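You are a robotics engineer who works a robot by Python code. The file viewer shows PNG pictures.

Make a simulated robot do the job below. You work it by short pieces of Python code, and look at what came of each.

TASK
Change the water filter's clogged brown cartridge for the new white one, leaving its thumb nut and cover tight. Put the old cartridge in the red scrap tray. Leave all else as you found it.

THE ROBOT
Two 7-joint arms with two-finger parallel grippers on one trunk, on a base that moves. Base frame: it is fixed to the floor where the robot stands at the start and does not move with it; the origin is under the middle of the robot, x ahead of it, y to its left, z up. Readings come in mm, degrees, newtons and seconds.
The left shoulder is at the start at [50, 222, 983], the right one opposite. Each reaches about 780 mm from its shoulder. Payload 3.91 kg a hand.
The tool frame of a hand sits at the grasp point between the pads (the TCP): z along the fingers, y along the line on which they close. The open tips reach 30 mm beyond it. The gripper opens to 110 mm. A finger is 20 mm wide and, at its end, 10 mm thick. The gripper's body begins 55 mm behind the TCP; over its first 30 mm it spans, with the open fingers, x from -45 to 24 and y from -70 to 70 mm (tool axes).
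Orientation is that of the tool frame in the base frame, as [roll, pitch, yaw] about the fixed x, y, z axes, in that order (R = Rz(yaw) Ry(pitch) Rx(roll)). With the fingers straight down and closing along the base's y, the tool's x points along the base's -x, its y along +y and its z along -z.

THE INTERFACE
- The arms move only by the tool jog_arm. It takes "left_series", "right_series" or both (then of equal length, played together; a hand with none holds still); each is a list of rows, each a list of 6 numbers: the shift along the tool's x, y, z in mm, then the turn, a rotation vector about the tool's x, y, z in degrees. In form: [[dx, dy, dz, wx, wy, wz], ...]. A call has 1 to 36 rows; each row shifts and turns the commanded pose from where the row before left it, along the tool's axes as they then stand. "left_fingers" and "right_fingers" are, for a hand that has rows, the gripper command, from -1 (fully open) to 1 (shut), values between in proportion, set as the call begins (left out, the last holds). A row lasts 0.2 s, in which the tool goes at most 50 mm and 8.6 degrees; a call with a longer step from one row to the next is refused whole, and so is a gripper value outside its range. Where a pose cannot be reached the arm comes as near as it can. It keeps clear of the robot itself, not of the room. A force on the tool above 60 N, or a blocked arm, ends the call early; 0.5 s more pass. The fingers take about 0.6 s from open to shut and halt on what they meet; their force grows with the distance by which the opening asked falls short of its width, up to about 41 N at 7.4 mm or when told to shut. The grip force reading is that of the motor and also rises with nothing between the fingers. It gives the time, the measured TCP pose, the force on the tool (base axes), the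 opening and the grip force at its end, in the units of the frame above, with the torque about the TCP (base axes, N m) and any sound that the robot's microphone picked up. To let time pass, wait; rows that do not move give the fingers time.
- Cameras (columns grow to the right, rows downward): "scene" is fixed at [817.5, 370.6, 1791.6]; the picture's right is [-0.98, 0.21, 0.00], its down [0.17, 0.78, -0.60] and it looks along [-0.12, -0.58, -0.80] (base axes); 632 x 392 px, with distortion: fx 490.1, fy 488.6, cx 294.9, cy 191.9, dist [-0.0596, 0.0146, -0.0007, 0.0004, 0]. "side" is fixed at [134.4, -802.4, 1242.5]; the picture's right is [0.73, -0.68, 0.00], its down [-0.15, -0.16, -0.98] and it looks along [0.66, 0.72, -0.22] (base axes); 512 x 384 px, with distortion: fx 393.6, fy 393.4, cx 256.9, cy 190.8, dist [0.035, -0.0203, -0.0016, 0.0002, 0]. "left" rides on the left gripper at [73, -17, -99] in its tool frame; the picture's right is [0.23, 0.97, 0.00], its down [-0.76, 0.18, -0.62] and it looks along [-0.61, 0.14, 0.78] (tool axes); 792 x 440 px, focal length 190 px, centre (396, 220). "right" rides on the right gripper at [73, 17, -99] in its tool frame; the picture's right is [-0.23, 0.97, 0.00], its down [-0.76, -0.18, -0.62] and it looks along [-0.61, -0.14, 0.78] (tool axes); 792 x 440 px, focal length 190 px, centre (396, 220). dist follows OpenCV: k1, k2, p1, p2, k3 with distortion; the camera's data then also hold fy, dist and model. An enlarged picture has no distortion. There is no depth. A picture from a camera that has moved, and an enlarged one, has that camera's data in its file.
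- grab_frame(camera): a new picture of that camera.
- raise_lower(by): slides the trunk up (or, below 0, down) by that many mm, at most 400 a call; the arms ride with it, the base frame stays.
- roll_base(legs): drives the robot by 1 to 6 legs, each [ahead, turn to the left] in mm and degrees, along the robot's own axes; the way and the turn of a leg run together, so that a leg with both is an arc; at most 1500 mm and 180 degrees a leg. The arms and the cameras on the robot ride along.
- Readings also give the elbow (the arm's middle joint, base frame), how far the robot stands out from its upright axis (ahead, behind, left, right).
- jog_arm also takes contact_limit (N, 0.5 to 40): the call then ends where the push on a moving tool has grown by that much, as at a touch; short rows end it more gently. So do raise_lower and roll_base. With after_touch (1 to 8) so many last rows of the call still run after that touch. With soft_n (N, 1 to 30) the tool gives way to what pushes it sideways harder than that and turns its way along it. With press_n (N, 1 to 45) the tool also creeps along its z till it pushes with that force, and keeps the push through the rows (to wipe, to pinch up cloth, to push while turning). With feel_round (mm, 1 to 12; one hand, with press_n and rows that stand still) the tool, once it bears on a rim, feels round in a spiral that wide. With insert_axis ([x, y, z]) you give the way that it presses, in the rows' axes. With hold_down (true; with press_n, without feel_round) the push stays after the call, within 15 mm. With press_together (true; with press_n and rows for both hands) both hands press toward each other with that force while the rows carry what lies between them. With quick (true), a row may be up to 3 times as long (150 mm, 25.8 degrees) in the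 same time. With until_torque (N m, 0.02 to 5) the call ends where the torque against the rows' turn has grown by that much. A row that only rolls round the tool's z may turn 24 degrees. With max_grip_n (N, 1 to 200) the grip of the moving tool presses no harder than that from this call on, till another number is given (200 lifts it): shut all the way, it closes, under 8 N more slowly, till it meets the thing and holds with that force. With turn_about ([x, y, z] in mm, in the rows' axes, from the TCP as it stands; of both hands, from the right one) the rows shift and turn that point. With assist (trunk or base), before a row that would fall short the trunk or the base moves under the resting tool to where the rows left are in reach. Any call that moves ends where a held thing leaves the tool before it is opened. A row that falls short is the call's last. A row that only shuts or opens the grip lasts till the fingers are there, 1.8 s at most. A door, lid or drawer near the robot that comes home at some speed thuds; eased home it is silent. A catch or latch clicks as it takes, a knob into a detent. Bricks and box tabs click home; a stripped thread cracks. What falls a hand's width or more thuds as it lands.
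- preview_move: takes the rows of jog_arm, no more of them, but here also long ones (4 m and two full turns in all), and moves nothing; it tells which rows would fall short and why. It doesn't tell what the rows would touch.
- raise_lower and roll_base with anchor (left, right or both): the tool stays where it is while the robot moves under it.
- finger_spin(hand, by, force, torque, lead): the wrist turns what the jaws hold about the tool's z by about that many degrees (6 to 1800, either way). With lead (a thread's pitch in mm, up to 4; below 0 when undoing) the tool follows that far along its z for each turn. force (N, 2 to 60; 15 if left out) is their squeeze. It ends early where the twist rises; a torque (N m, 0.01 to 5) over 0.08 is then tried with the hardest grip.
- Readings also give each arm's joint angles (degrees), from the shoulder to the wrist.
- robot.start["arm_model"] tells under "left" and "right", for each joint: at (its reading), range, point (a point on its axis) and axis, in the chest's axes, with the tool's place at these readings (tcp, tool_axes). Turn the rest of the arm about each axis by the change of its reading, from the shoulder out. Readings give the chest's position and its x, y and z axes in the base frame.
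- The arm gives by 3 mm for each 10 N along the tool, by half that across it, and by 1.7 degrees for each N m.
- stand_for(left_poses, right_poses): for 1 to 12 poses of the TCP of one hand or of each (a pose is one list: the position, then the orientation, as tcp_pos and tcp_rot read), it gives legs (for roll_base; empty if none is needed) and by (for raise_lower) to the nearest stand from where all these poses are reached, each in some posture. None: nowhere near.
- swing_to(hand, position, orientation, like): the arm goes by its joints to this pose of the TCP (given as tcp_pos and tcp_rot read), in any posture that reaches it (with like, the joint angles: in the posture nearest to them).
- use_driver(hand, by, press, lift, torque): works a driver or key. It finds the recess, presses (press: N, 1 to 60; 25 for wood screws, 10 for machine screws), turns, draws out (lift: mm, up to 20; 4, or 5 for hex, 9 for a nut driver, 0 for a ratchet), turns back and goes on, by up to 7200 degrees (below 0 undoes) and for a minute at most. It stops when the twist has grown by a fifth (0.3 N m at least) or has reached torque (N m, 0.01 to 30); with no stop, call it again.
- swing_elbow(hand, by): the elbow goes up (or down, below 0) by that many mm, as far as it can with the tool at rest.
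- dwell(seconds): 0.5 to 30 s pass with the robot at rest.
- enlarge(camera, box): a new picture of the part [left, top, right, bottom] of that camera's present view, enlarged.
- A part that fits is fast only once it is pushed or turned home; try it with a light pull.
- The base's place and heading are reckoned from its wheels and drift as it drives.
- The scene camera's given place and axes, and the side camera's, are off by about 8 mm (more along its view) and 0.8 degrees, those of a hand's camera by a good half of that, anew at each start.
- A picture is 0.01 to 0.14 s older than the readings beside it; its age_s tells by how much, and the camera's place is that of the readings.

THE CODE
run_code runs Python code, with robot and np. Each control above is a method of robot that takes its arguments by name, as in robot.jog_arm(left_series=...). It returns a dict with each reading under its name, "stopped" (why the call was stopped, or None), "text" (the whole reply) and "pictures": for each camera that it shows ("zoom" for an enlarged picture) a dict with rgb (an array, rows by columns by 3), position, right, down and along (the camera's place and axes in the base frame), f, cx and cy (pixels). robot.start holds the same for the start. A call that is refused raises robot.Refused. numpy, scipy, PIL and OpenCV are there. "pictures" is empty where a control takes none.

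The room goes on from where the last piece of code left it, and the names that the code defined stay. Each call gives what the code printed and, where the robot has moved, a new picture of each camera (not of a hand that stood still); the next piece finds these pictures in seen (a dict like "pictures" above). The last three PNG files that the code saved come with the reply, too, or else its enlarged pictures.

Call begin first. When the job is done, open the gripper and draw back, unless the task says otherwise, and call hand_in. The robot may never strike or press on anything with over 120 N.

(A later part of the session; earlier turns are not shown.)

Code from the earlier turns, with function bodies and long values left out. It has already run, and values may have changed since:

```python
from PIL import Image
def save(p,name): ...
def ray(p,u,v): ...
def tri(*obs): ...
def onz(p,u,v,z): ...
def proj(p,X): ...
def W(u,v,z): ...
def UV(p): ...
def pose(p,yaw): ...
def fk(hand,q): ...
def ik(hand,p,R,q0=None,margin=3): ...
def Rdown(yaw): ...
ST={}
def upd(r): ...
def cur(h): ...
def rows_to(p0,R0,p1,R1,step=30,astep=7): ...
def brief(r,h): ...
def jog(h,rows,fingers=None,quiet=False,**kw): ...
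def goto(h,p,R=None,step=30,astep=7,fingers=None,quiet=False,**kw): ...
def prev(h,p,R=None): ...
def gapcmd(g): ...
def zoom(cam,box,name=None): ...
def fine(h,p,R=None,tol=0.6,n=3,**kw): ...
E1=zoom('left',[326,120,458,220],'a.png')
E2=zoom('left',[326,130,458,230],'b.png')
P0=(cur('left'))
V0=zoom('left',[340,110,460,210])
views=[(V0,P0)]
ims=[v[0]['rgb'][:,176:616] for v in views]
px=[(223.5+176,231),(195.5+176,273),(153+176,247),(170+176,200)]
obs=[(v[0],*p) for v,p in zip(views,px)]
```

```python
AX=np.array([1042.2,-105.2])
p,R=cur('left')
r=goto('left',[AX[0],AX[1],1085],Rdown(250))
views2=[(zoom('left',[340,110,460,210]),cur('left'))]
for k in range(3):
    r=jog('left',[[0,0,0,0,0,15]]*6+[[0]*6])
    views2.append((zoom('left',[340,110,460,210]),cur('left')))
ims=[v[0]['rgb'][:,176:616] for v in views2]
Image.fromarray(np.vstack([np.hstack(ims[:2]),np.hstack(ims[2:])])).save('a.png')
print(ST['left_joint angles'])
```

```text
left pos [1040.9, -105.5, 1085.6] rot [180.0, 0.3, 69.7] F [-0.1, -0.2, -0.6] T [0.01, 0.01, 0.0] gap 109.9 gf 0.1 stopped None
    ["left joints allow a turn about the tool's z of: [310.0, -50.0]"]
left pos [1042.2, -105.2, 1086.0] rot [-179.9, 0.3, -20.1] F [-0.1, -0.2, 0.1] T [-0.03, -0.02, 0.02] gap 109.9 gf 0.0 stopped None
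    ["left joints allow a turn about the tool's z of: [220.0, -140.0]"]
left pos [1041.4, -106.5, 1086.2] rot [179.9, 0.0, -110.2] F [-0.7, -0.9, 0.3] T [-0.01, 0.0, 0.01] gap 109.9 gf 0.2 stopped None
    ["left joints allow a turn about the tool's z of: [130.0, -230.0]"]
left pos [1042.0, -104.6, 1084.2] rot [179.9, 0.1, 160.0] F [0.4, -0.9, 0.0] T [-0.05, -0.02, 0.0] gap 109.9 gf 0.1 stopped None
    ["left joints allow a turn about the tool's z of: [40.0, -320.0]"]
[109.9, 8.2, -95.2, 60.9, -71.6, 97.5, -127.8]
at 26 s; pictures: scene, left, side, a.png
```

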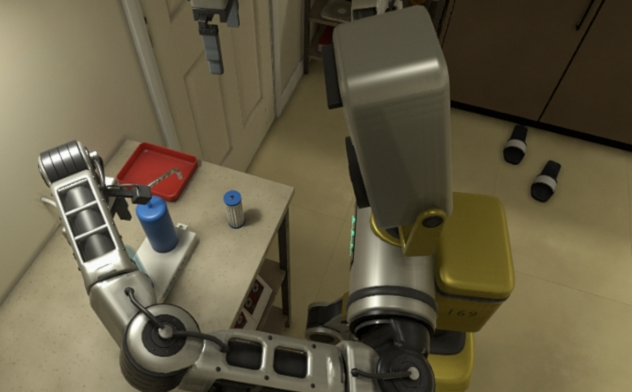

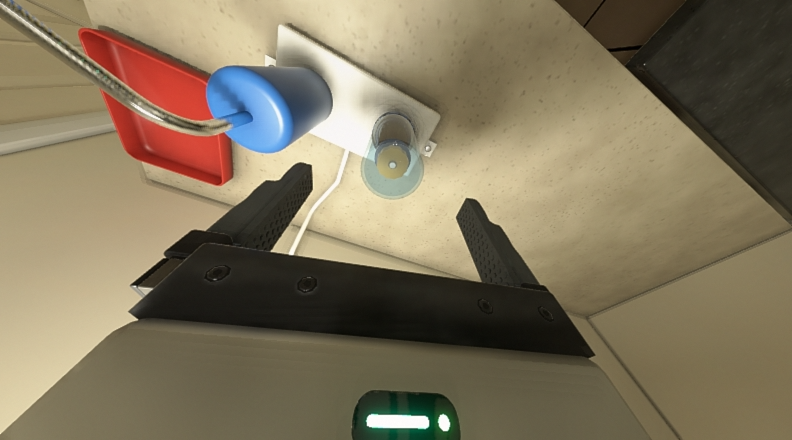

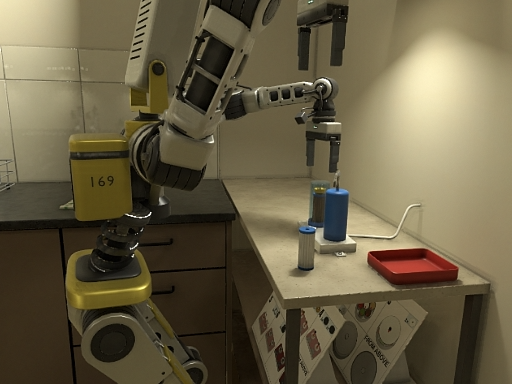

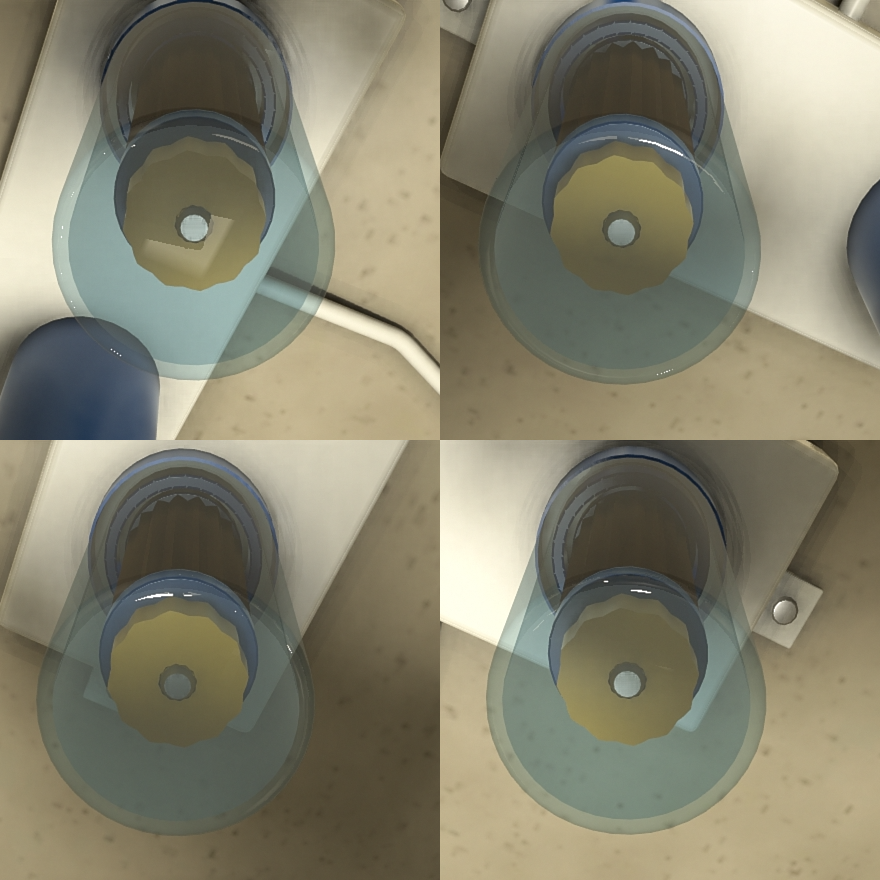

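```python
AX=np.array([1043.0,-104.0])
r=goto('left',[AX[0],AX[1],1060],Rdown(-35),fingers=gapcmd(84))
r=goto('left',[AX[0],AX[1],993],Rdown(-35),step=10,contact_limit=6)
r=fine('left',np.array([AX[0],AX[1],993]),Rdown(-35),tol=1.2,n=1)
zoom('left',[280,100,520,290],'a.png')
zoom('side',[285,140,375,250],'b.png')
```

```text
left pos [1043.3, -103.7, 1060.0] rot [-179.9, -0.1, 144.8] F [-0.4, -0.7, -0.6] T [0.01, 0.01, 0.0] gap 84.1 gf 0.1 stopped None
    ["left joints allow a turn about the tool's z of: [30.0, -330.0]"]
left pos [1043.0, -104.4, 993.6] rot [-180.0, -0.1, 145.0] F [-0.6, -0.5, 0.1] T [0.01, -0.03, 0.02] gap 84.1 gf 0.0 stopped None
    ["left joints allow a turn about the tool's z of: [30.0, -330.0]"]
left pos [1042.8, -105.8, 994.6] rot [179.9, -0.1, 144.8] F [0.8, -0.4, -0.5] T [0.01, -0.01, 0.01] gap 84.1 gf 0.2 stopped None
    ["left joints allow a turn about the tool's z of: [30.0, -330.0]"]
at 31 s; pictures: scene, left, side, a.png, b.png
```

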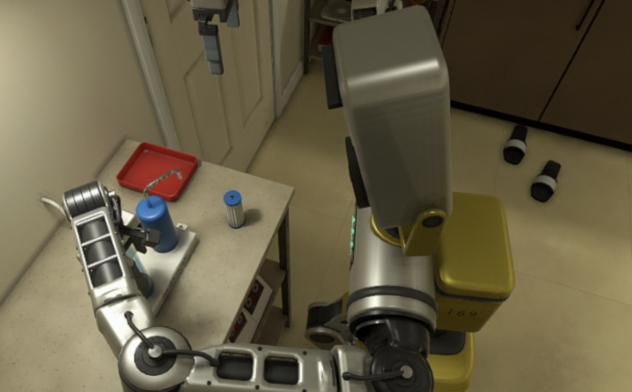

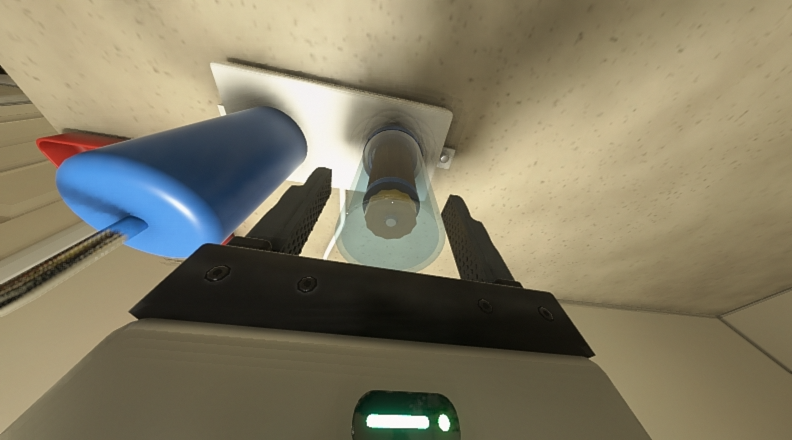

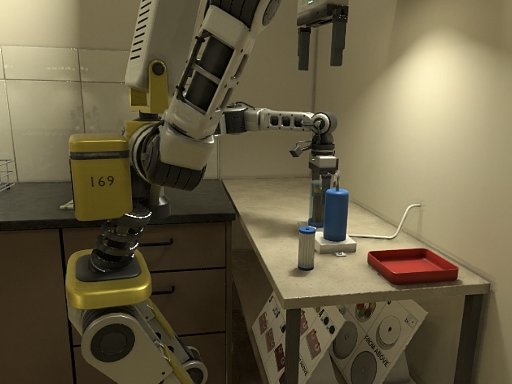

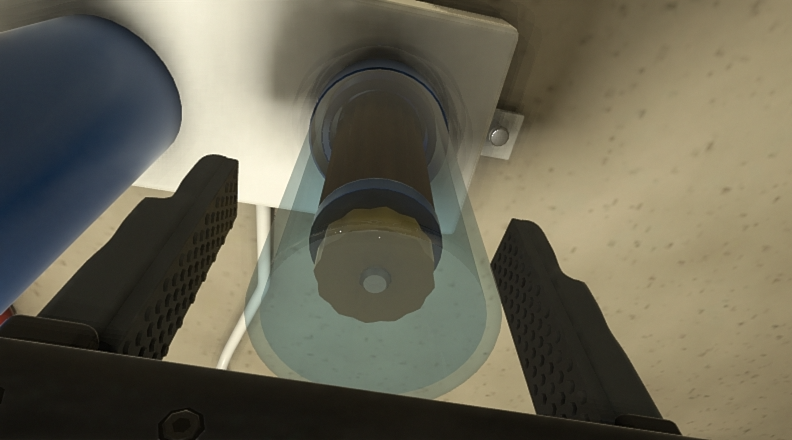

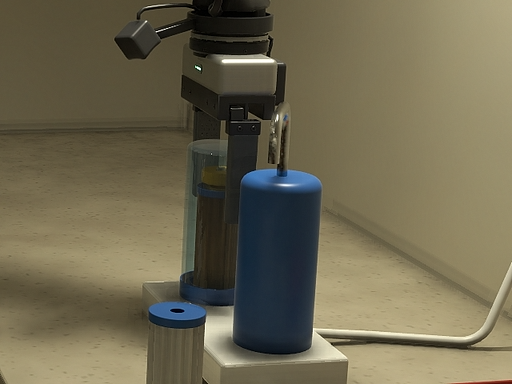

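```python
Z6=[0.]*6
def still(h,n=4,fingers=None,**kw):
    r=jog(h,[Z6]*n,fingers,**kw); return r
def FT(h,r=None):
    R=cur(h)[1]; return (R.T@np.array(ST[h+'_wrist_force'])).round(1),(R.T@np.array(ST[h+'_ft_torque'])).round(2)
r=still('left',8,fingers=1,max_grip_n=20)
r=still('left',5,fingers=1,max_grip_n=200)
print(FT('left'))
zoom('left',[280,100,520,290],'a.png')
```

```text
left pos [1043.0, -105.4, 994.4] rot [-179.8, 0.1, 144.8] F [-0.1, -0.1, -0.2] T [0.02, 0.03, 0.01] gap 57.7 gf 20.0 stopped None
    ["left joints allow a turn about the tool's z of: [30.0, -330.0]"]
left pos [1043.0, -105.4, 994.4] rot [-179.8, 0.1, 144.8] F [-0.3, 0.9, 0.3] T [-0.03, 0.02, 0.0] gap 57.7 gf 39.8 stopped None
    ["left joints allow a turn about the tool's z of: [30.0, -330.0]"]
(array([ 0.8,  0.6, -0.3]), array([ 0.04, -0.  , -0.  ]))
at 35 s; pictures: scene, left, side, a.png
```

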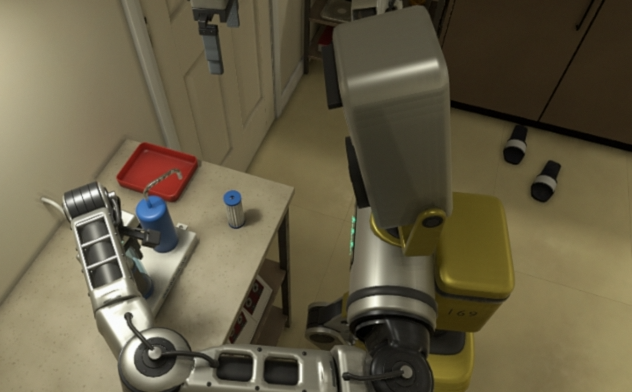

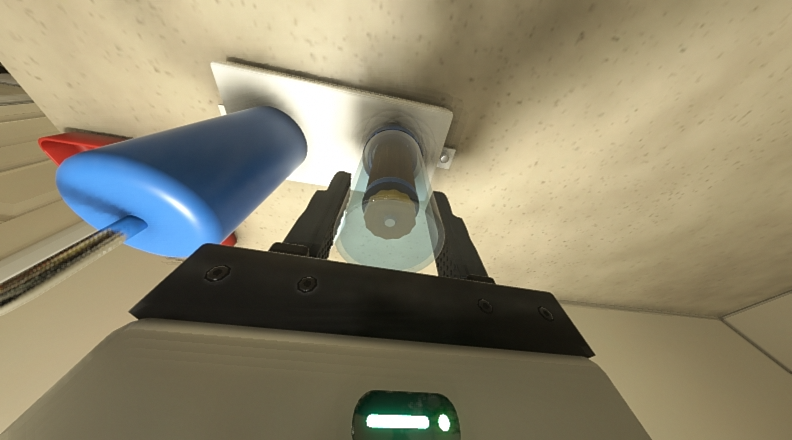

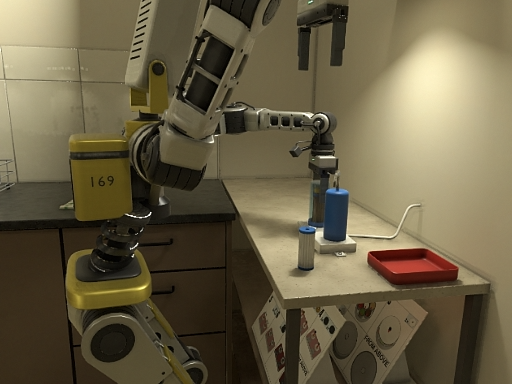

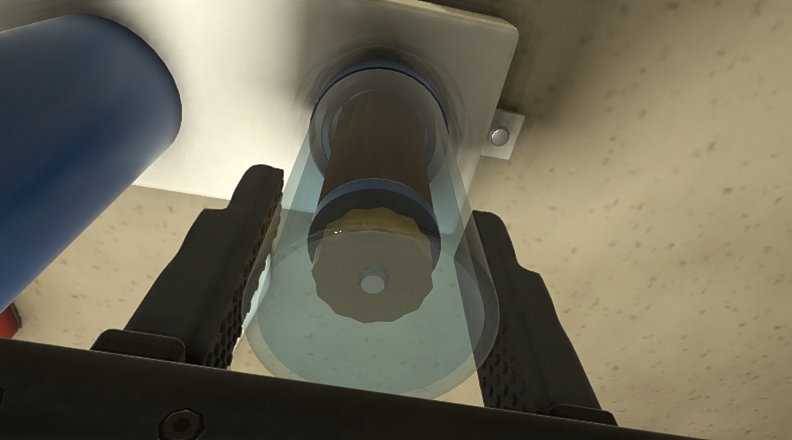

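```python
def turn(h,deg,dz=0,n=1,hold=3,**kw):
    r=jog(h,[[0,0,dz/n,0,0,deg/n]]*n+[Z6]*hold,quiet=True,**kw)
    F,T=FT(h)
    print('yaw',r[h+'_tcp_rot'],'pos',r[h+'_tcp_pos'],'Ft',F,'Tt',T,'gap',r[h+'_finger_gap'],r['stopped'] or '', [l for l in r['text'].split('\n') if 'sound' in l.lower() or 'hear' in l.lower()] or '')
    return r
for d in (2,2,2,3,3,4,6,8,15,15):
    r=turn('left',-d)
    if abs(FT('left')[1][2])>2.0: break
zoom('left',[280,100,520,290],'a.png')
```

```text
yaw [-179.8, 0.1, 146.3] pos [1043.0, -105.4, 994.4] Ft [-2.7  0.8 -2.2] Tt [-0.    0.1   0.32] gap 57.7  
yaw [-179.8, 0.0, 148.4] pos [1043.0, -105.3, 994.4] Ft [-4.9 -1.6 -1.6] Tt [-0.02  0.08  0.31] gap 57.7  
yaw [-179.9, 0.1, 150.6] pos [1043.0, -105.3, 994.4] Ft [-5.   0.7 -2. ] Tt [0.   0.09 0.31] gap 57.7  
yaw [-179.9, 0.1, 153.6] pos [1043.0, -105.3, 994.5] Ft [-2.6  0.4 -2. ] Tt [0.   0.05 0.27] gap 57.7  
yaw [-179.8, 0.1, 156.7] pos [1043.0, -105.3, 994.5] Ft [-2.7  0.1 -2.7] Tt [-0.    0.07  0.23] gap 57.7  
yaw [-179.8, 0.0, 160.8] pos [1042.9, -105.0, 994.6] Ft [-2.7  0.1 -3.6] Tt [-0.03  0.1   0.19] gap 57.7  
yaw [-179.9, 0.1, 166.8] pos [1043.0, -105.0, 994.7] Ft [-3.1 -0.3 -1.6] Tt [-0.02  0.11  0.17] gap 57.7  
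yaw [-179.8, 0.2, 175.0] pos [1043.0, -104.9, 994.7] Ft [-4.9  1.1 -2.3] Tt [-0.02  0.08  0.04] gap 57.7  
yaw [-179.8, 0.0, -169.8] pos [1043.0, -104.7, 994.9] Ft [-3.3  1.2 -2.5] Tt [0.01 0.06 0.02] gap 57.7  
yaw [-179.8, 0.1, -154.9] pos [1042.9, -104.6, 995.0] Ft [-3.9 -0.8 -2.3] Tt [-0.06  0.04  0.05] gap 57.7
at 44 s; pictures: scene, left, side, a.png
```

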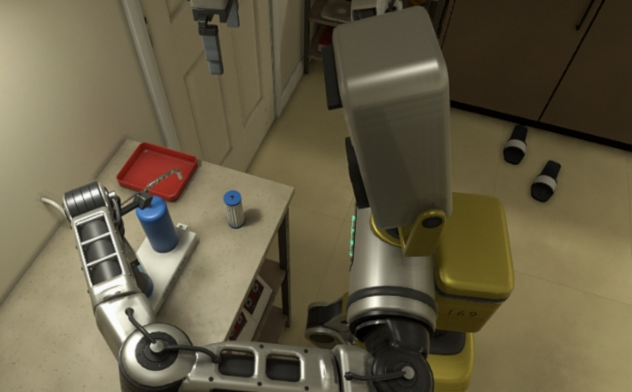

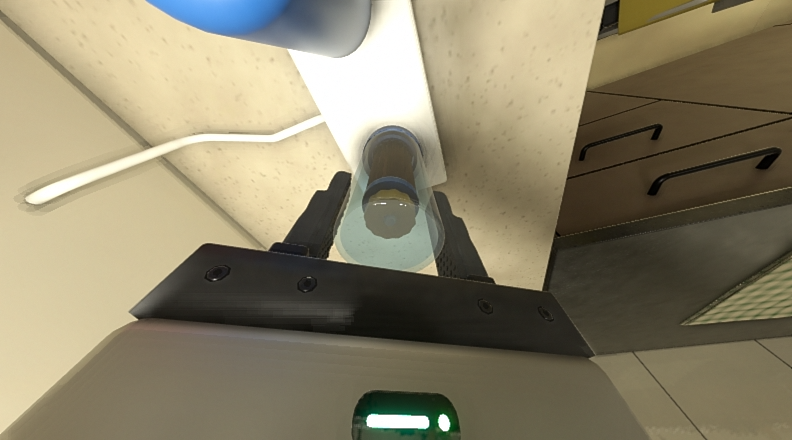

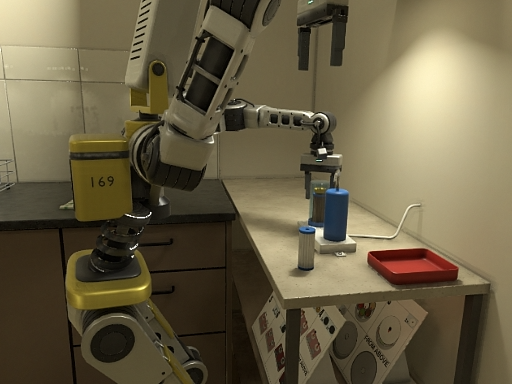

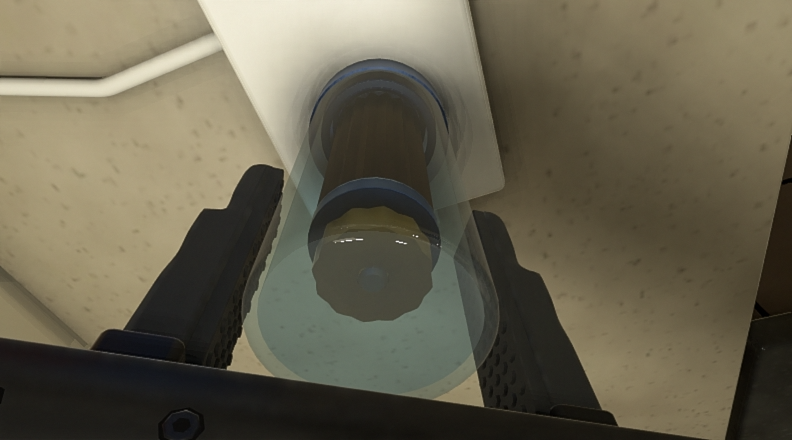

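```python
r=turn('left',-30,dz=-1.0,n=2)
for k in range(5):
    r=turn('left',-45,dz=-0.5,n=3)
    F,T=FT('left')
    if abs(T[2])>0.5 or np.abs(F).max()>15: break
print(r['text'])
zoom('side',[285,140,375,250],'b.png')
```

```text
yaw [-179.8, 0.1, -125.1] pos [1042.8, -103.1, 994.1] Ft [-2.8 -2.4 -0.6] Tt [ 0.22 -0.11  0.04] gap 57.7  
yaw [-179.8, 0.0, -79.8] pos [1042.4, -103.0, 994.4] Ft [-1.3 -3.  -2.6] Tt [ 0.1  -0.22 -0.01] gap 57.7  
yaw [-179.8, 0.2, -34.5] pos [1042.9, -104.0, 995.6] Ft [ 1.  -4.2 -1.1] Tt [ 0.18 -0.17  0.05] gap 57.7  
yaw [-179.8, 0.1, 10.6] pos [1042.9, -104.5, 996.0] Ft [ 1.9 -1.8 -0.5] Tt [ 0.28  0.11 -0.04] gap 57.7  
yaw [-179.8, 0.1, 55.3] pos [1042.6, -104.9, 995.5] Ft [ 0.7  0.8 -0.3] Tt [ 0.01 -0.02 -0.08] gap 57.7  
yaw [-179.8, 0.1, 100.2] pos [1043.0, -105.0, 995.9] Ft [-3.6  4.5  0.9] Tt [0.19 0.09 0.04] gap 57.7  
time_s: 51.5
left_tcp_pos: [1043.0, -105.0, 995.9]
left_tcp_rot: [-179.8, 0.1, 100.2]
left_wrist_force: [5.1, -2.7, -0.9]
left_mean force: [4.1, -1.31, -0.53]
left_ft_torque: [0.06, 0.2, -0.04]
left_finger_gap: 57.7
left_finger_force: 39.8
left_joint angles: [117.7, 3.9, -127.5, 67.7, -48.9, 72.5, 167.2]
left_elbow: [921.2, 145.7, 1261.0]
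right_tcp_pos: [797.8, -277.4, 1334.9]
right_tcp_rot: [179.9, -0.1, 160.6]
right_wrist_force: [-0.2, 0.2, 0.3]
right_mean force: [-0.05, -0.25, -0.02]
right_ft_torque: [-0.01, 0.03, 0.02]
right_finger_gap: 109.9
right_finger_force: 0.1
right_joint angles: [164.8, 29.5, -127.7, 74.8, -33.4, 115.4, -143.6]
right_elbow: [550.4, -341.1, 1389.5]
left joints allow a turn about the tool's z of: [340.0, -10.0]
trunk travel left (down, up): [-374.0, 108.0]
robot x, y, heading: [544.5, 37.3, -19.2]
stands out: [579.0, 293.0, 299.0, 430.0]
chest position: [545.5, 38.9, 1132.8]
chest axes: [[0.9436, -0.3312, -0.0007], [0.3312, 0.9436, 0.0001], [0.0006, -0.0003, 1.0]]
at 52 s; pictures: scene, left, side, b.png
```

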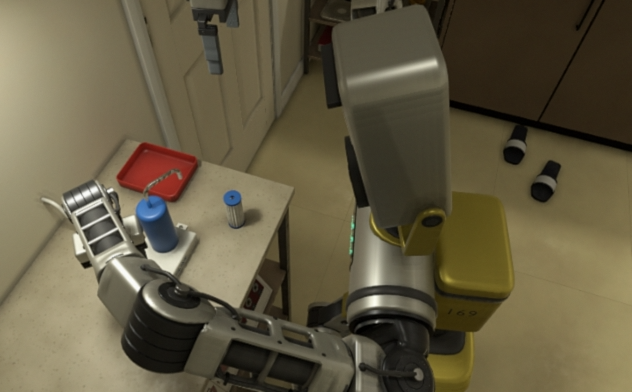

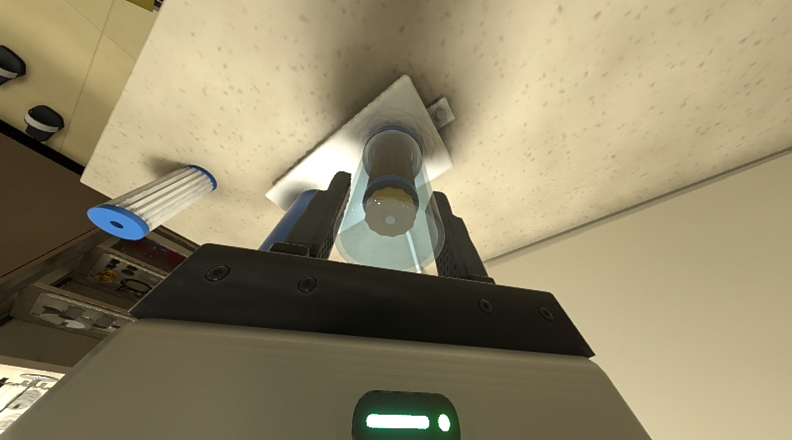

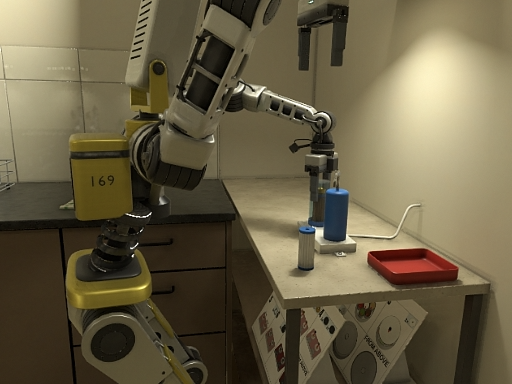

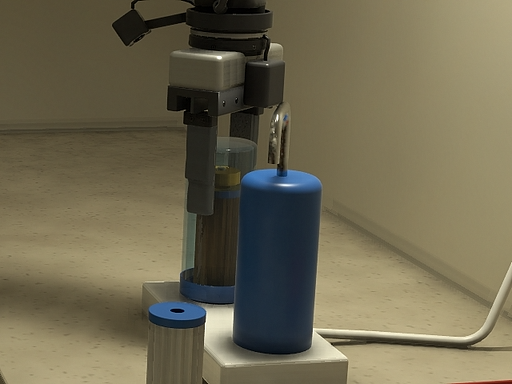

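```python
for k in range(3):
    r=turn('left',0,dz=-1.0)
    if FT('left')[0][2]>5: break
print(r['left_mean force'])
```

```text
yaw [-179.8, 0.1, 100.2] pos [1043.0, -105.0, 995.9] Ft [-3.3  4.7  2.3] Tt [ 0.2   0.05 -0.  ] gap 57.7  
yaw [-179.8, 0.1, 100.2] pos [1043.0, -105.0, 995.9] Ft [-3.2  4.7  3.8] Tt [0.04 0.02 0.03] gap 57.7  
yaw [-179.8, 0.1, 100.2] pos [1043.0, -105.0, 995.9] Ft [-3.6  4.4  6.7] Tt [-0.07 -0.02 -0.06] gap 57.7  
[5.12, -2.59, -5.77]
at 54 s; pictures: scene, side
```

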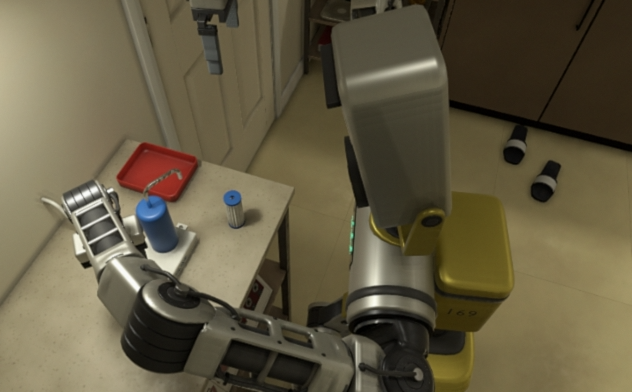

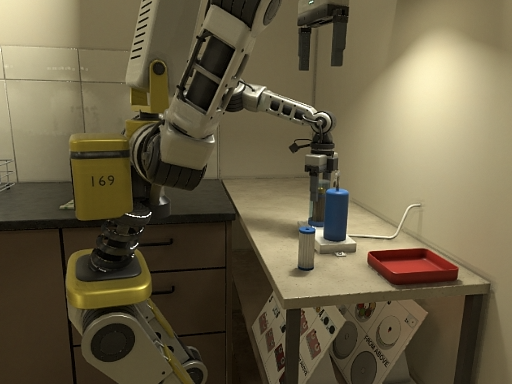

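```python
r=turn('left',0,dz=3.0)
r=still('left',3,fingers=gapcmd(76))
r=jog('left',[[0,0,0,0,0,21]]*15+[Z6]*2)
r=still('left',7,fingers=1)
print(r['left_mean force'])
r=turn('left',0,dz=-1.5)
tot=315
for k in range(10):
    r=turn('left',-30,dz=-0.35,n=2); tot+=30
    F,T=FT('left'); print('   total',tot,r['left_mean force'])
    if abs(T[2])>0.5 or np.abs(F).max()>15: break
```

```text
yaw [-179.8, 0.1, 100.3] pos [1043.0, -105.0, 995.9] Ft [-1.1  5.1  2.1] Tt [-0.01  0.01  0.03] gap 57.7  
left pos [1043.1, -105.0, 995.8] rot [-179.8, 0.1, 100.4] F [-0.9, 0.8, 0.0] T [0.02, 0.01, 0.01] gap 75.7 gf 0.0 stopped None
    ["left joints allow a turn about the tool's z of: [340.0, -10.0]"]
left pos [1042.2, -104.9, 995.3] rot [-179.7, 0.0, 145.2] F [-0.2, 0.3, -0.5] T [-0.01, 0.0, 0.01] gap 75.7 gf 0.1 stopped None
    ["left joints allow a turn about the tool's z of: [30.0, -320.0]"]
left pos [1042.8, -104.4, 995.2] rot [-179.9, 0.0, 145.2] F [-0.9, 3.2, 1.2] T [-0.07, -0.01, 0.0] gap 56.3 gf 41.3 stopped None
    ["left joints allow a turn about the tool's z of: [30.0, -320.0]"]
[0.17, 2.12, 0.13]
yaw [-179.9, 0.0, 145.2] pos [1042.8, -104.4, 995.2] Ft [1.8 2.  2.3] Tt [ 0.02 -0.06  0.01] gap 56.3  
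yaw [-179.7, 0.0, 175.4] pos [1042.8, -104.4, 995.4] Ft [-2.5  2.9  1.7] Tt [ 0.02 -0.03  0.04] gap 56.3  
   total 345 [2.59, 2.08, -1.93]
yaw [-179.8, 0.0, -154.7] pos [1042.8, -104.5, 995.7] Ft [-2.8  1.5  2.6] Tt [ 0.04 -0.    0.03] gap 56.3  
   total 375 [1.44, 2.14, -2.47]
yaw [-179.8, 0.0, -124.8] pos [1042.9, -104.6, 995.9] Ft [-3.2 -0.8  4. ] Tt [0.   0.02 0.03] gap 56.3  
   total 405 [2.51, 2.17, -3.39]
yaw [-179.8, 0.0, -94.8] pos [1042.4, -103.9, 996.1] Ft [-3.1 -2.1  4. ] Tt [0.04 0.08 0.04] gap 56.3  
   total 435 [2.17, 2.91, -4.1]
yaw [-179.8, 0.0, -64.7] pos [1042.4, -103.9, 996.3] Ft [-0.7 -3.4  6.9] Tt [-0.02  0.1  -0.01] gap 56.3  
   total 465 [1.77, 1.95, -6.69]
yaw [-179.8, -0.1, -34.6] pos [1042.5, -103.8, 996.6] Ft [ 2.  -3.2  7.4] Tt [ 0.2  -0.08  0.02] gap 56.3  
   total 495 [2.62, 0.98, -7.06]
yaw [-179.8, -0.1, -4.5] pos [1042.4, -104.6, 997.2] Ft [ 4.  -2.7  7.5] Tt [0.22 0.09 0.03] gap 56.3  
   total 525 [2.99, 1.78, -7.06]
yaw [-179.9, 0.0, 25.4] pos [1042.4, -104.5, 997.5] Ft [ 2.8 -0.3  8.4] Tt [ 0.18  0.16 -0.  ] gap 56.3  
   total 555 [2.66, 1.56, -8.0]
yaw [-179.9, -0.1, 55.4] pos [1042.4, -104.5, 997.7] Ft [ 2.5 -1.4  8.3] Tt [0.02 0.22 0.02] gap 56.3  
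   total 585 [0.03, 3.05, -9.63]
yaw [-179.8, -0.1, 85.2] pos [1044.0, -103.7, 998.7] Ft [ 3.6 -0.4  9.3] Tt [-0.07 -0.08  0.01] gap 56.3  
   total 615 [-0.34, 4.19, -9.34]
at 74 s; pictures: scene, left, side
```

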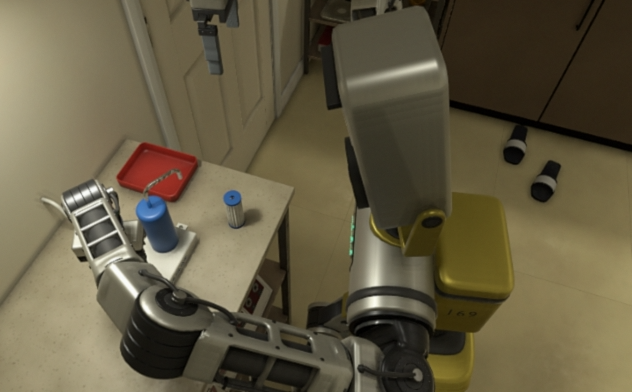

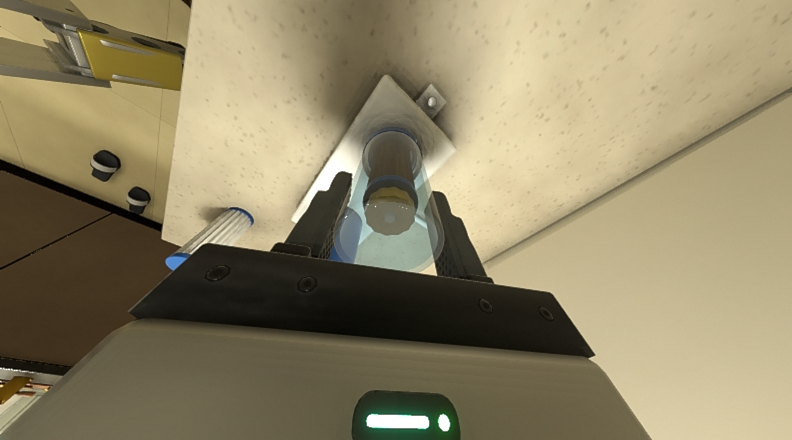

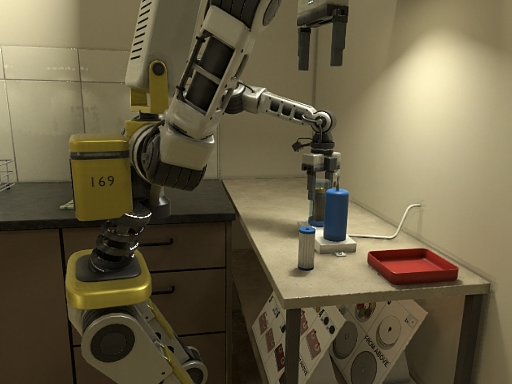

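```python
r=turn('left',0,dz=3.0)
r=still('left',3,fingers=gapcmd(76))
r=jog('left',[[0,0,0,0,0,20]]*15+[Z6]*2)
r=still('left',7,fingers=1)
print(r['left_mean force'])
r=turn('left',0,dz=-2.0)
for k in range(10):
    r=turn('left',-30,dz=-0.25,n=2); tot+=30
    F,T=FT('left'); print('   total',tot,r['left_mean force'])
    if abs(T[2])>0.5 or np.abs(F).max()>15: break
    if k>0 and r['left_mean force'][2]>-1.5: break
```

```text
yaw [-179.8, -0.1, 85.3] pos [1044.0, -103.7, 998.7] Ft [ 4.2 -0.8  4.3] Tt [-0.01 -0.01  0.02] gap 56.3  
left pos [1043.9, -103.7, 998.6] rot [-179.8, 0.0, 85.9] F [-0.6, -0.1, 0.7] T [0.04, 0.0, 0.02] gap 76.4 gf 0.1 stopped None
    ["left joints allow a turn about the tool's z of: [330.0, -30.0]"]
left pos [1043.7, -104.2, 999.9] rot [-179.6, 0.0, 145.0] F [1.1, -0.2, -0.1] T [0.01, -0.01, 0.01] gap 76.4 gf 0.1 stopped None
    ["left joints allow a turn about the tool's z of: [30.0, -320.0]"]
left pos [1043.3, -104.6, 999.8] rot [-179.7, 0.0, 145.0] F [-0.1, -0.7, 1.1] T [-0.02, 0.01, 0.03] gap 56.3 gf 40.3 stopped None
    ["left joints allow a turn about the tool's z of: [30.0, -320.0]"]
[-0.16, -0.44, -0.03]
yaw [-179.7, 0.0, 145.0] pos [1043.3, -104.5, 999.8] Ft [-2.3  0.7  4.9] Tt [ 0.   -0.05  0.01] gap 56.3  
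yaw [-179.8, 0.0, 175.0] pos [1042.0, -103.1, 998.8] Ft [-3.1 -0.5  5.2] Tt [ 0.02 -0.01  0.03] gap 56.3  
   total 645 [2.53, -1.38, -5.24]
yaw [-179.8, -0.1, -154.9] pos [1042.0, -103.3, 999.0] Ft [-2.9 -3.2  8.4] Tt [ 0.04 -0.02  0.06] gap 56.3  
   total 675 [2.72, -1.68, -6.44]
yaw [-179.8, 0.0, -124.9] pos [1042.2, -103.5, 999.2] Ft [-1.2 -2.1  4.8] Tt [0.06 0.01 0.01] gap 56.3  
   total 705 [2.51, -1.08, -5.8]
yaw [-179.8, 0.0, -94.8] pos [1043.2, -104.9, 1000.1] Ft [ 1.4 -4.2  5. ] Tt [0.23 0.04 0.02] gap 56.3  
   total 735 [4.02, -1.19, -4.76]
yaw [-179.7, 0.0, -64.7] pos [1043.5, -104.9, 1000.3] Ft [ 4.  -2.7  6.1] Tt [ 0.43 -0.06  0.02] gap 56.3  
   total 765 [4.29, -1.72, -7.08]
yaw [-179.9, -0.2, -34.6] pos [1043.6, -104.7, 1000.6] Ft [ 4.7 -2.1  4.6] Tt [ 0.26 -0.13  0.04] gap 56.3  
   total 795 [5.36, -0.83, -5.05]
yaw [-179.9, 0.0, -4.4] pos [1043.0, -104.1, 1000.1] Ft [ 2.7 -3.2  6.6] Tt [0.17 0.07 0.04] gap 56.3  
   total 825 [2.6, 2.57, -6.13]
yaw [-179.9, 0.0, 25.3] pos [1043.0, -103.8, 1000.4] Ft [2.3 0.7 7.8] Tt [0.22 0.13 0.05] gap 56.3  
   total 855 [2.43, 0.88, -6.58]
yaw [-179.7, 0.0, 55.3] pos [1042.8, -103.7, 1000.6] Ft [2.8 2.3 4.9] Tt [0.08 0.22 0.07] gap 56.3  
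   total 885 [2.97, 1.16, -4.58]
yaw [-179.9, -0.1, 85.3] pos [1042.4, -103.5, 1001.1] Ft [ 3.  -0.5  4.4] Tt [-0.03 -0.04  0.02] gap 56.3  
   total 915 [-0.53, 3.41, -4.63]
at 94 s; pictures: scene, left, side
```

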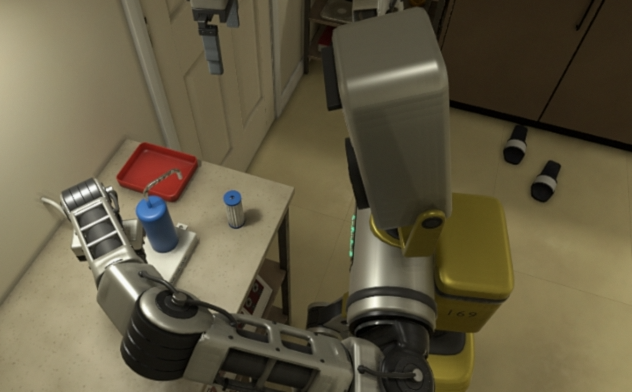

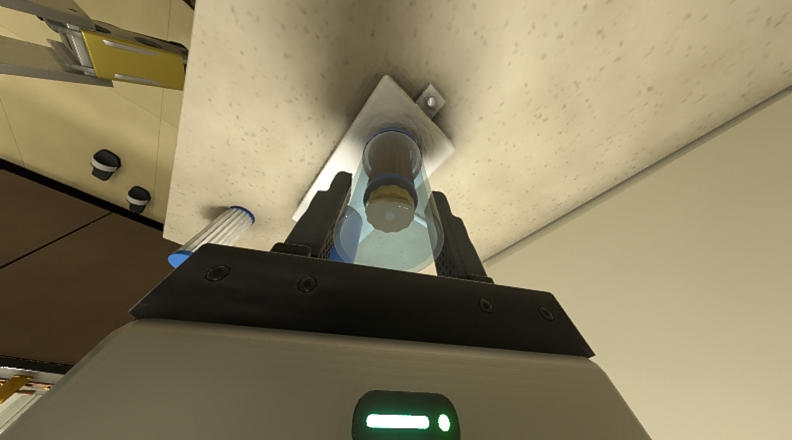

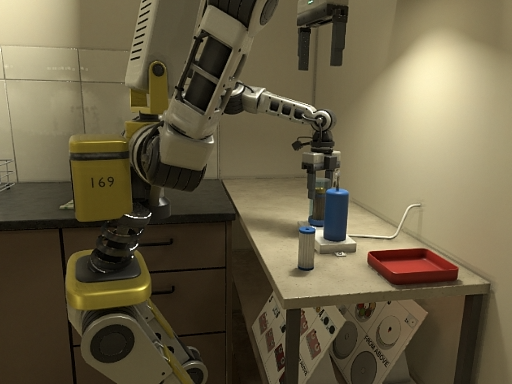

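```python
for k in range(2):
    r=turn('left',0,dz=-1.0); print(r['left_mean force'])
zoom('side',[295,170,359,240],'b.png')
```

```text
yaw [-179.9, -0.1, 85.3] pos [1042.4, -103.5, 1001.1] Ft [ 3.7 -1.5  4.4] Tt [-0.04 -0.02  0.06] gap 56.3  
[-0.32, 3.79, -4.93]
yaw [-179.9, -0.1, 85.4] pos [1042.4, -103.5, 1001.1] Ft [ 3.3 -0.4  9.6] Tt [-0.11 -0.07  0.01] gap 56.3  
[0.0, 3.04, -8.37]
at 96 s; pictures: scene, side, b.png
```

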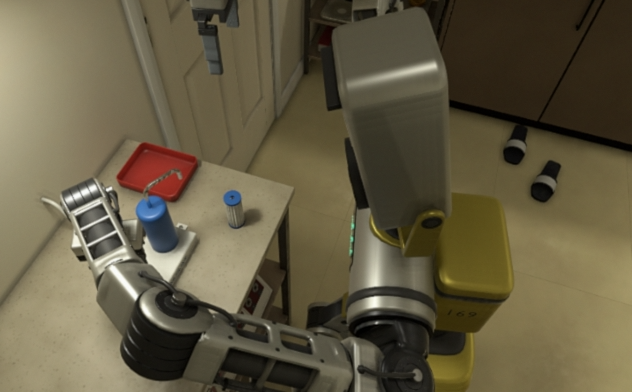

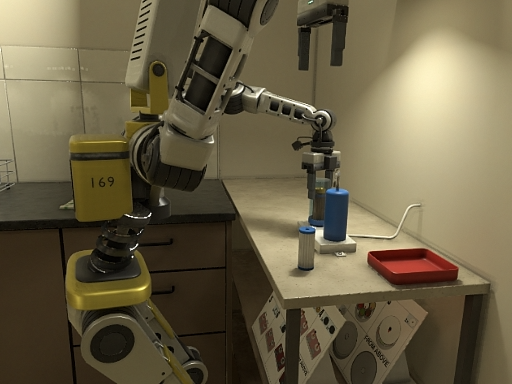

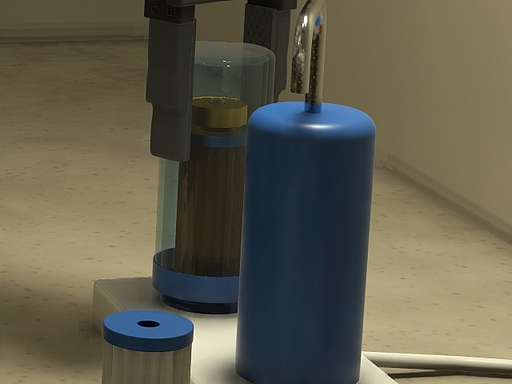

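```python
r=turn('left',0,dz=3.5)
r=still('left',3,fingers=gapcmd(76))
r=jog('left',[[0,0,0,0,0,20]]*15+[Z6]*2)
r=still('left',7,fingers=1)
print(r['left_mean force'])
r=turn('left',0,dz=-2.0)
for k in range(10):
    r=turn('left',-30,dz=-0.25,n=2); tot+=30
    F,T=FT('left'); print('   total',tot,r['left_mean force'])
    if abs(T[2])>0.5 or np.abs(F).max()>15: break
    if k>0 and r['left_mean force'][2]>-1.8: break
zoom('side',[295,170,359,240],'b.png')
```

```text
yaw [-179.9, -0.1, 85.4] pos [1042.4, -103.5, 1001.1] Ft [ 3.5 -0.1  3.5] Tt [-0.04  0.01  0.02] gap 56.3  
left pos [1042.4, -103.4, 1001.0] rot [-179.8, 0.0, 85.6] F [-0.3, 0.3, 0.3] T [0.0, 0.01, -0.02] gap 76.6 gf 0.2 stopped None
    ["left joints allow a turn about the tool's z of: [330.0, -20.0]"]
left pos [1042.3, -104.3, 1001.7] rot [-179.8, -0.3, 145.2] F [-0.4, 0.1, 0.9] T [0.03, 0.01, -0.02] gap 76.6 gf 0.1 stopped None
    ["left joints allow a turn about the tool's z of: [30.0, -320.0]"]
left pos [1043.9, -105.8, 1001.4] rot [-180.0, -0.2, 145.3] F [3.0, 0.5, 0.3] T [0.27, -0.01, -0.02] gap 55.8 gf 41.2 stopped None
    ["left joints allow a turn about the tool's z of: [30.0, -320.0]"]
[2.34, 0.62, 0.27]
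yaw [-180.0, -0.2, 145.3] pos [1043.9, -105.8, 1001.4] Ft [-1.9  1.7  2.8] Tt [-0.21  0.11 -0.02] gap 55.8  
yaw [179.9, -0.2, 175.0] pos [1044.0, -105.6, 1001.7] Ft [-2.3  3.2  4.4] Tt [ 0.04 -0.02  0.06] gap 55.8  
   total 945 [2.62, 1.94, -3.29]
yaw [180.0, -0.3, -155.1] pos [1043.9, -105.5, 1001.9] Ft [-3.7 -0.2  4.1] Tt [0.05 0.01 0.06] gap 55.8  
   total 975 [2.78, 1.42, -3.42]
yaw [-180.0, -0.1, -124.6] pos [1042.7, -104.5, 1001.8] Ft [-3.2  0.9  1.9] Tt [0.06 0.   0.04] gap 55.8  
   total 1005 [0.74, 3.07, -1.7]
at 108 s; pictures: scene, left, side, b.png
```

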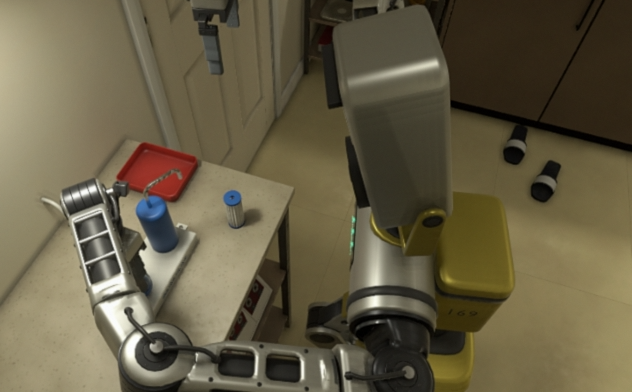

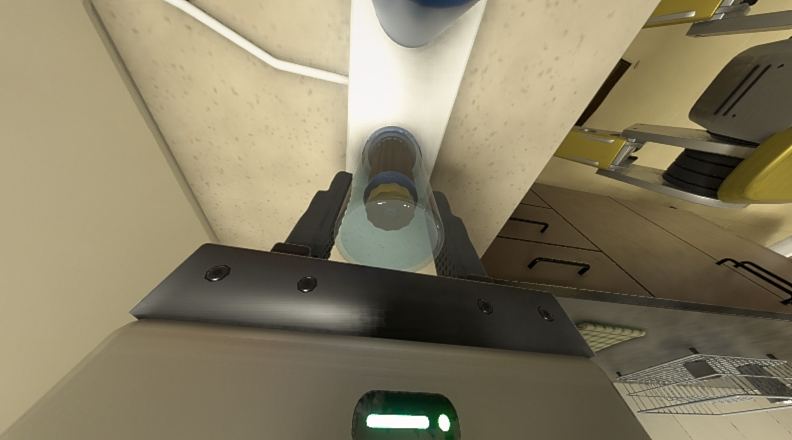

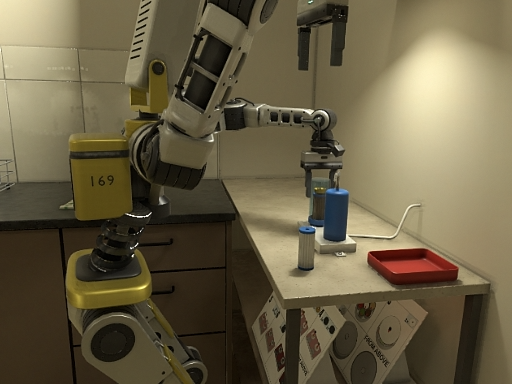

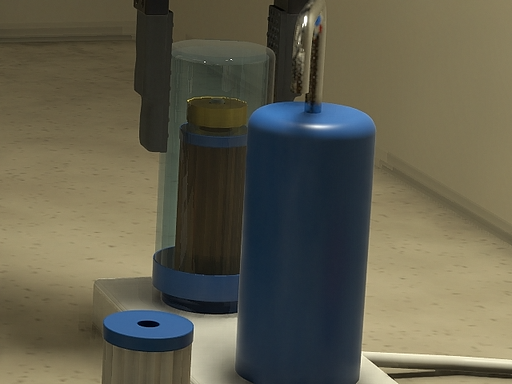

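```python
def free_test(h,n=3,lim=4.5):
    for k in range(n):
        r=turn(h,0,dz=-1.0); f=r[h+'_mean force'][2]; print('   fz',f)
        if f<-lim: return False
    return True
fr=free_test('left'); print('free',fr)
if not fr:
    for k in range(7):
        r=turn('left',-30,dz=-0.25,n=2); tot+=30
        F,T=FT('left'); print('   total',tot,r['left_mean force'])
        if abs(T[2])>0.5 or np.abs(F).max()>15: break
        if r['left_mean force'][2]>-1.8: break
zoom('side',[295,170,359,240],'b.png')
```

```text
yaw [-180.0, -0.2, -124.4] pos [1042.6, -104.4, 1001.8] Ft [-2.6 -1.7  5. ] Tt [0.03 0.03 0.02] gap 55.8  
   fz -3.48
yaw [-180.0, -0.2, -124.4] pos [1042.6, -104.4, 1001.8] Ft [-2.9 -0.5  5.3] Tt [0.03 0.06 0.03] gap 55.8  
   fz -5.23
free False
yaw [-180.0, -0.2, -94.7] pos [1042.5, -104.4, 1002.0] Ft [-1.8 -2.4  7.4] Tt [0.07 0.07 0.04] gap 55.8  
   total 1035 [2.64, 1.49, -6.97]
yaw [180.0, -0.2, -64.6] pos [1042.3, -104.4, 1002.3] Ft [ 0.5 -3.   6.4] Tt [-0.01  0.09  0.03] gap 55.8  
   total 1065 [2.84, 0.99, -7.09]
yaw [180.0, 0.0, -34.9] pos [1042.6, -104.1, 1006.8] Ft [-0.1 -0.1  1.2] Tt [0.03 0.01 0.  ] gap 55.8  
   total 1095 [-0.08, 0.13, -0.79]
at 113 s; pictures: scene, left, side, b.png
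```

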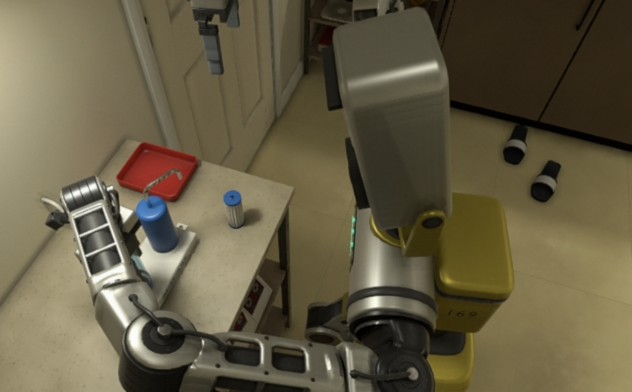

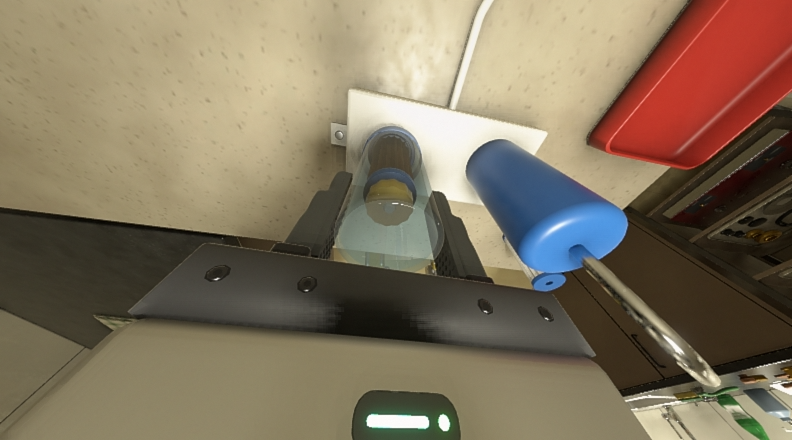

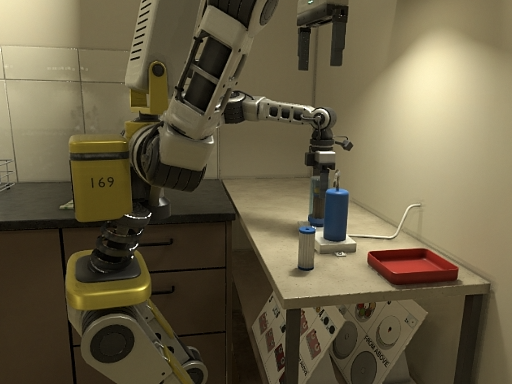

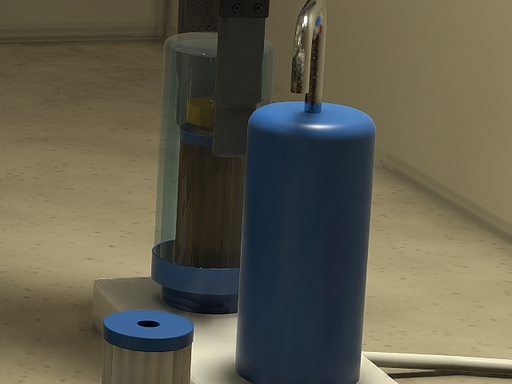

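```python
COV_FREE=dict(pos=cur('left')[0].copy(),rot=list(ST['left_tcp_rot']),z_rel=1002.4)
p,R=cur('left')
r=goto('left',[p[0],p[1],p[2]+130],Rdown(145),step=12,contact_limit=6)
zoom('side',[285,130,375,250],'b.png')
zoom('left',[300,90,500,240],'a.png')
```

```text
left pos [1041.1, -105.0, 1135.0] rot [180.0, 0.0, -35.0] F [-0.1, 0.0, -0.9] T [0.03, 0.0, -0.03] gap 55.9 gf 41.1 stopped None
    ["left joints allow a turn about the tool's z of: [200.0, -150.0]"]
at 119 s; pictures: scene, left, side, b.png, a.png
```

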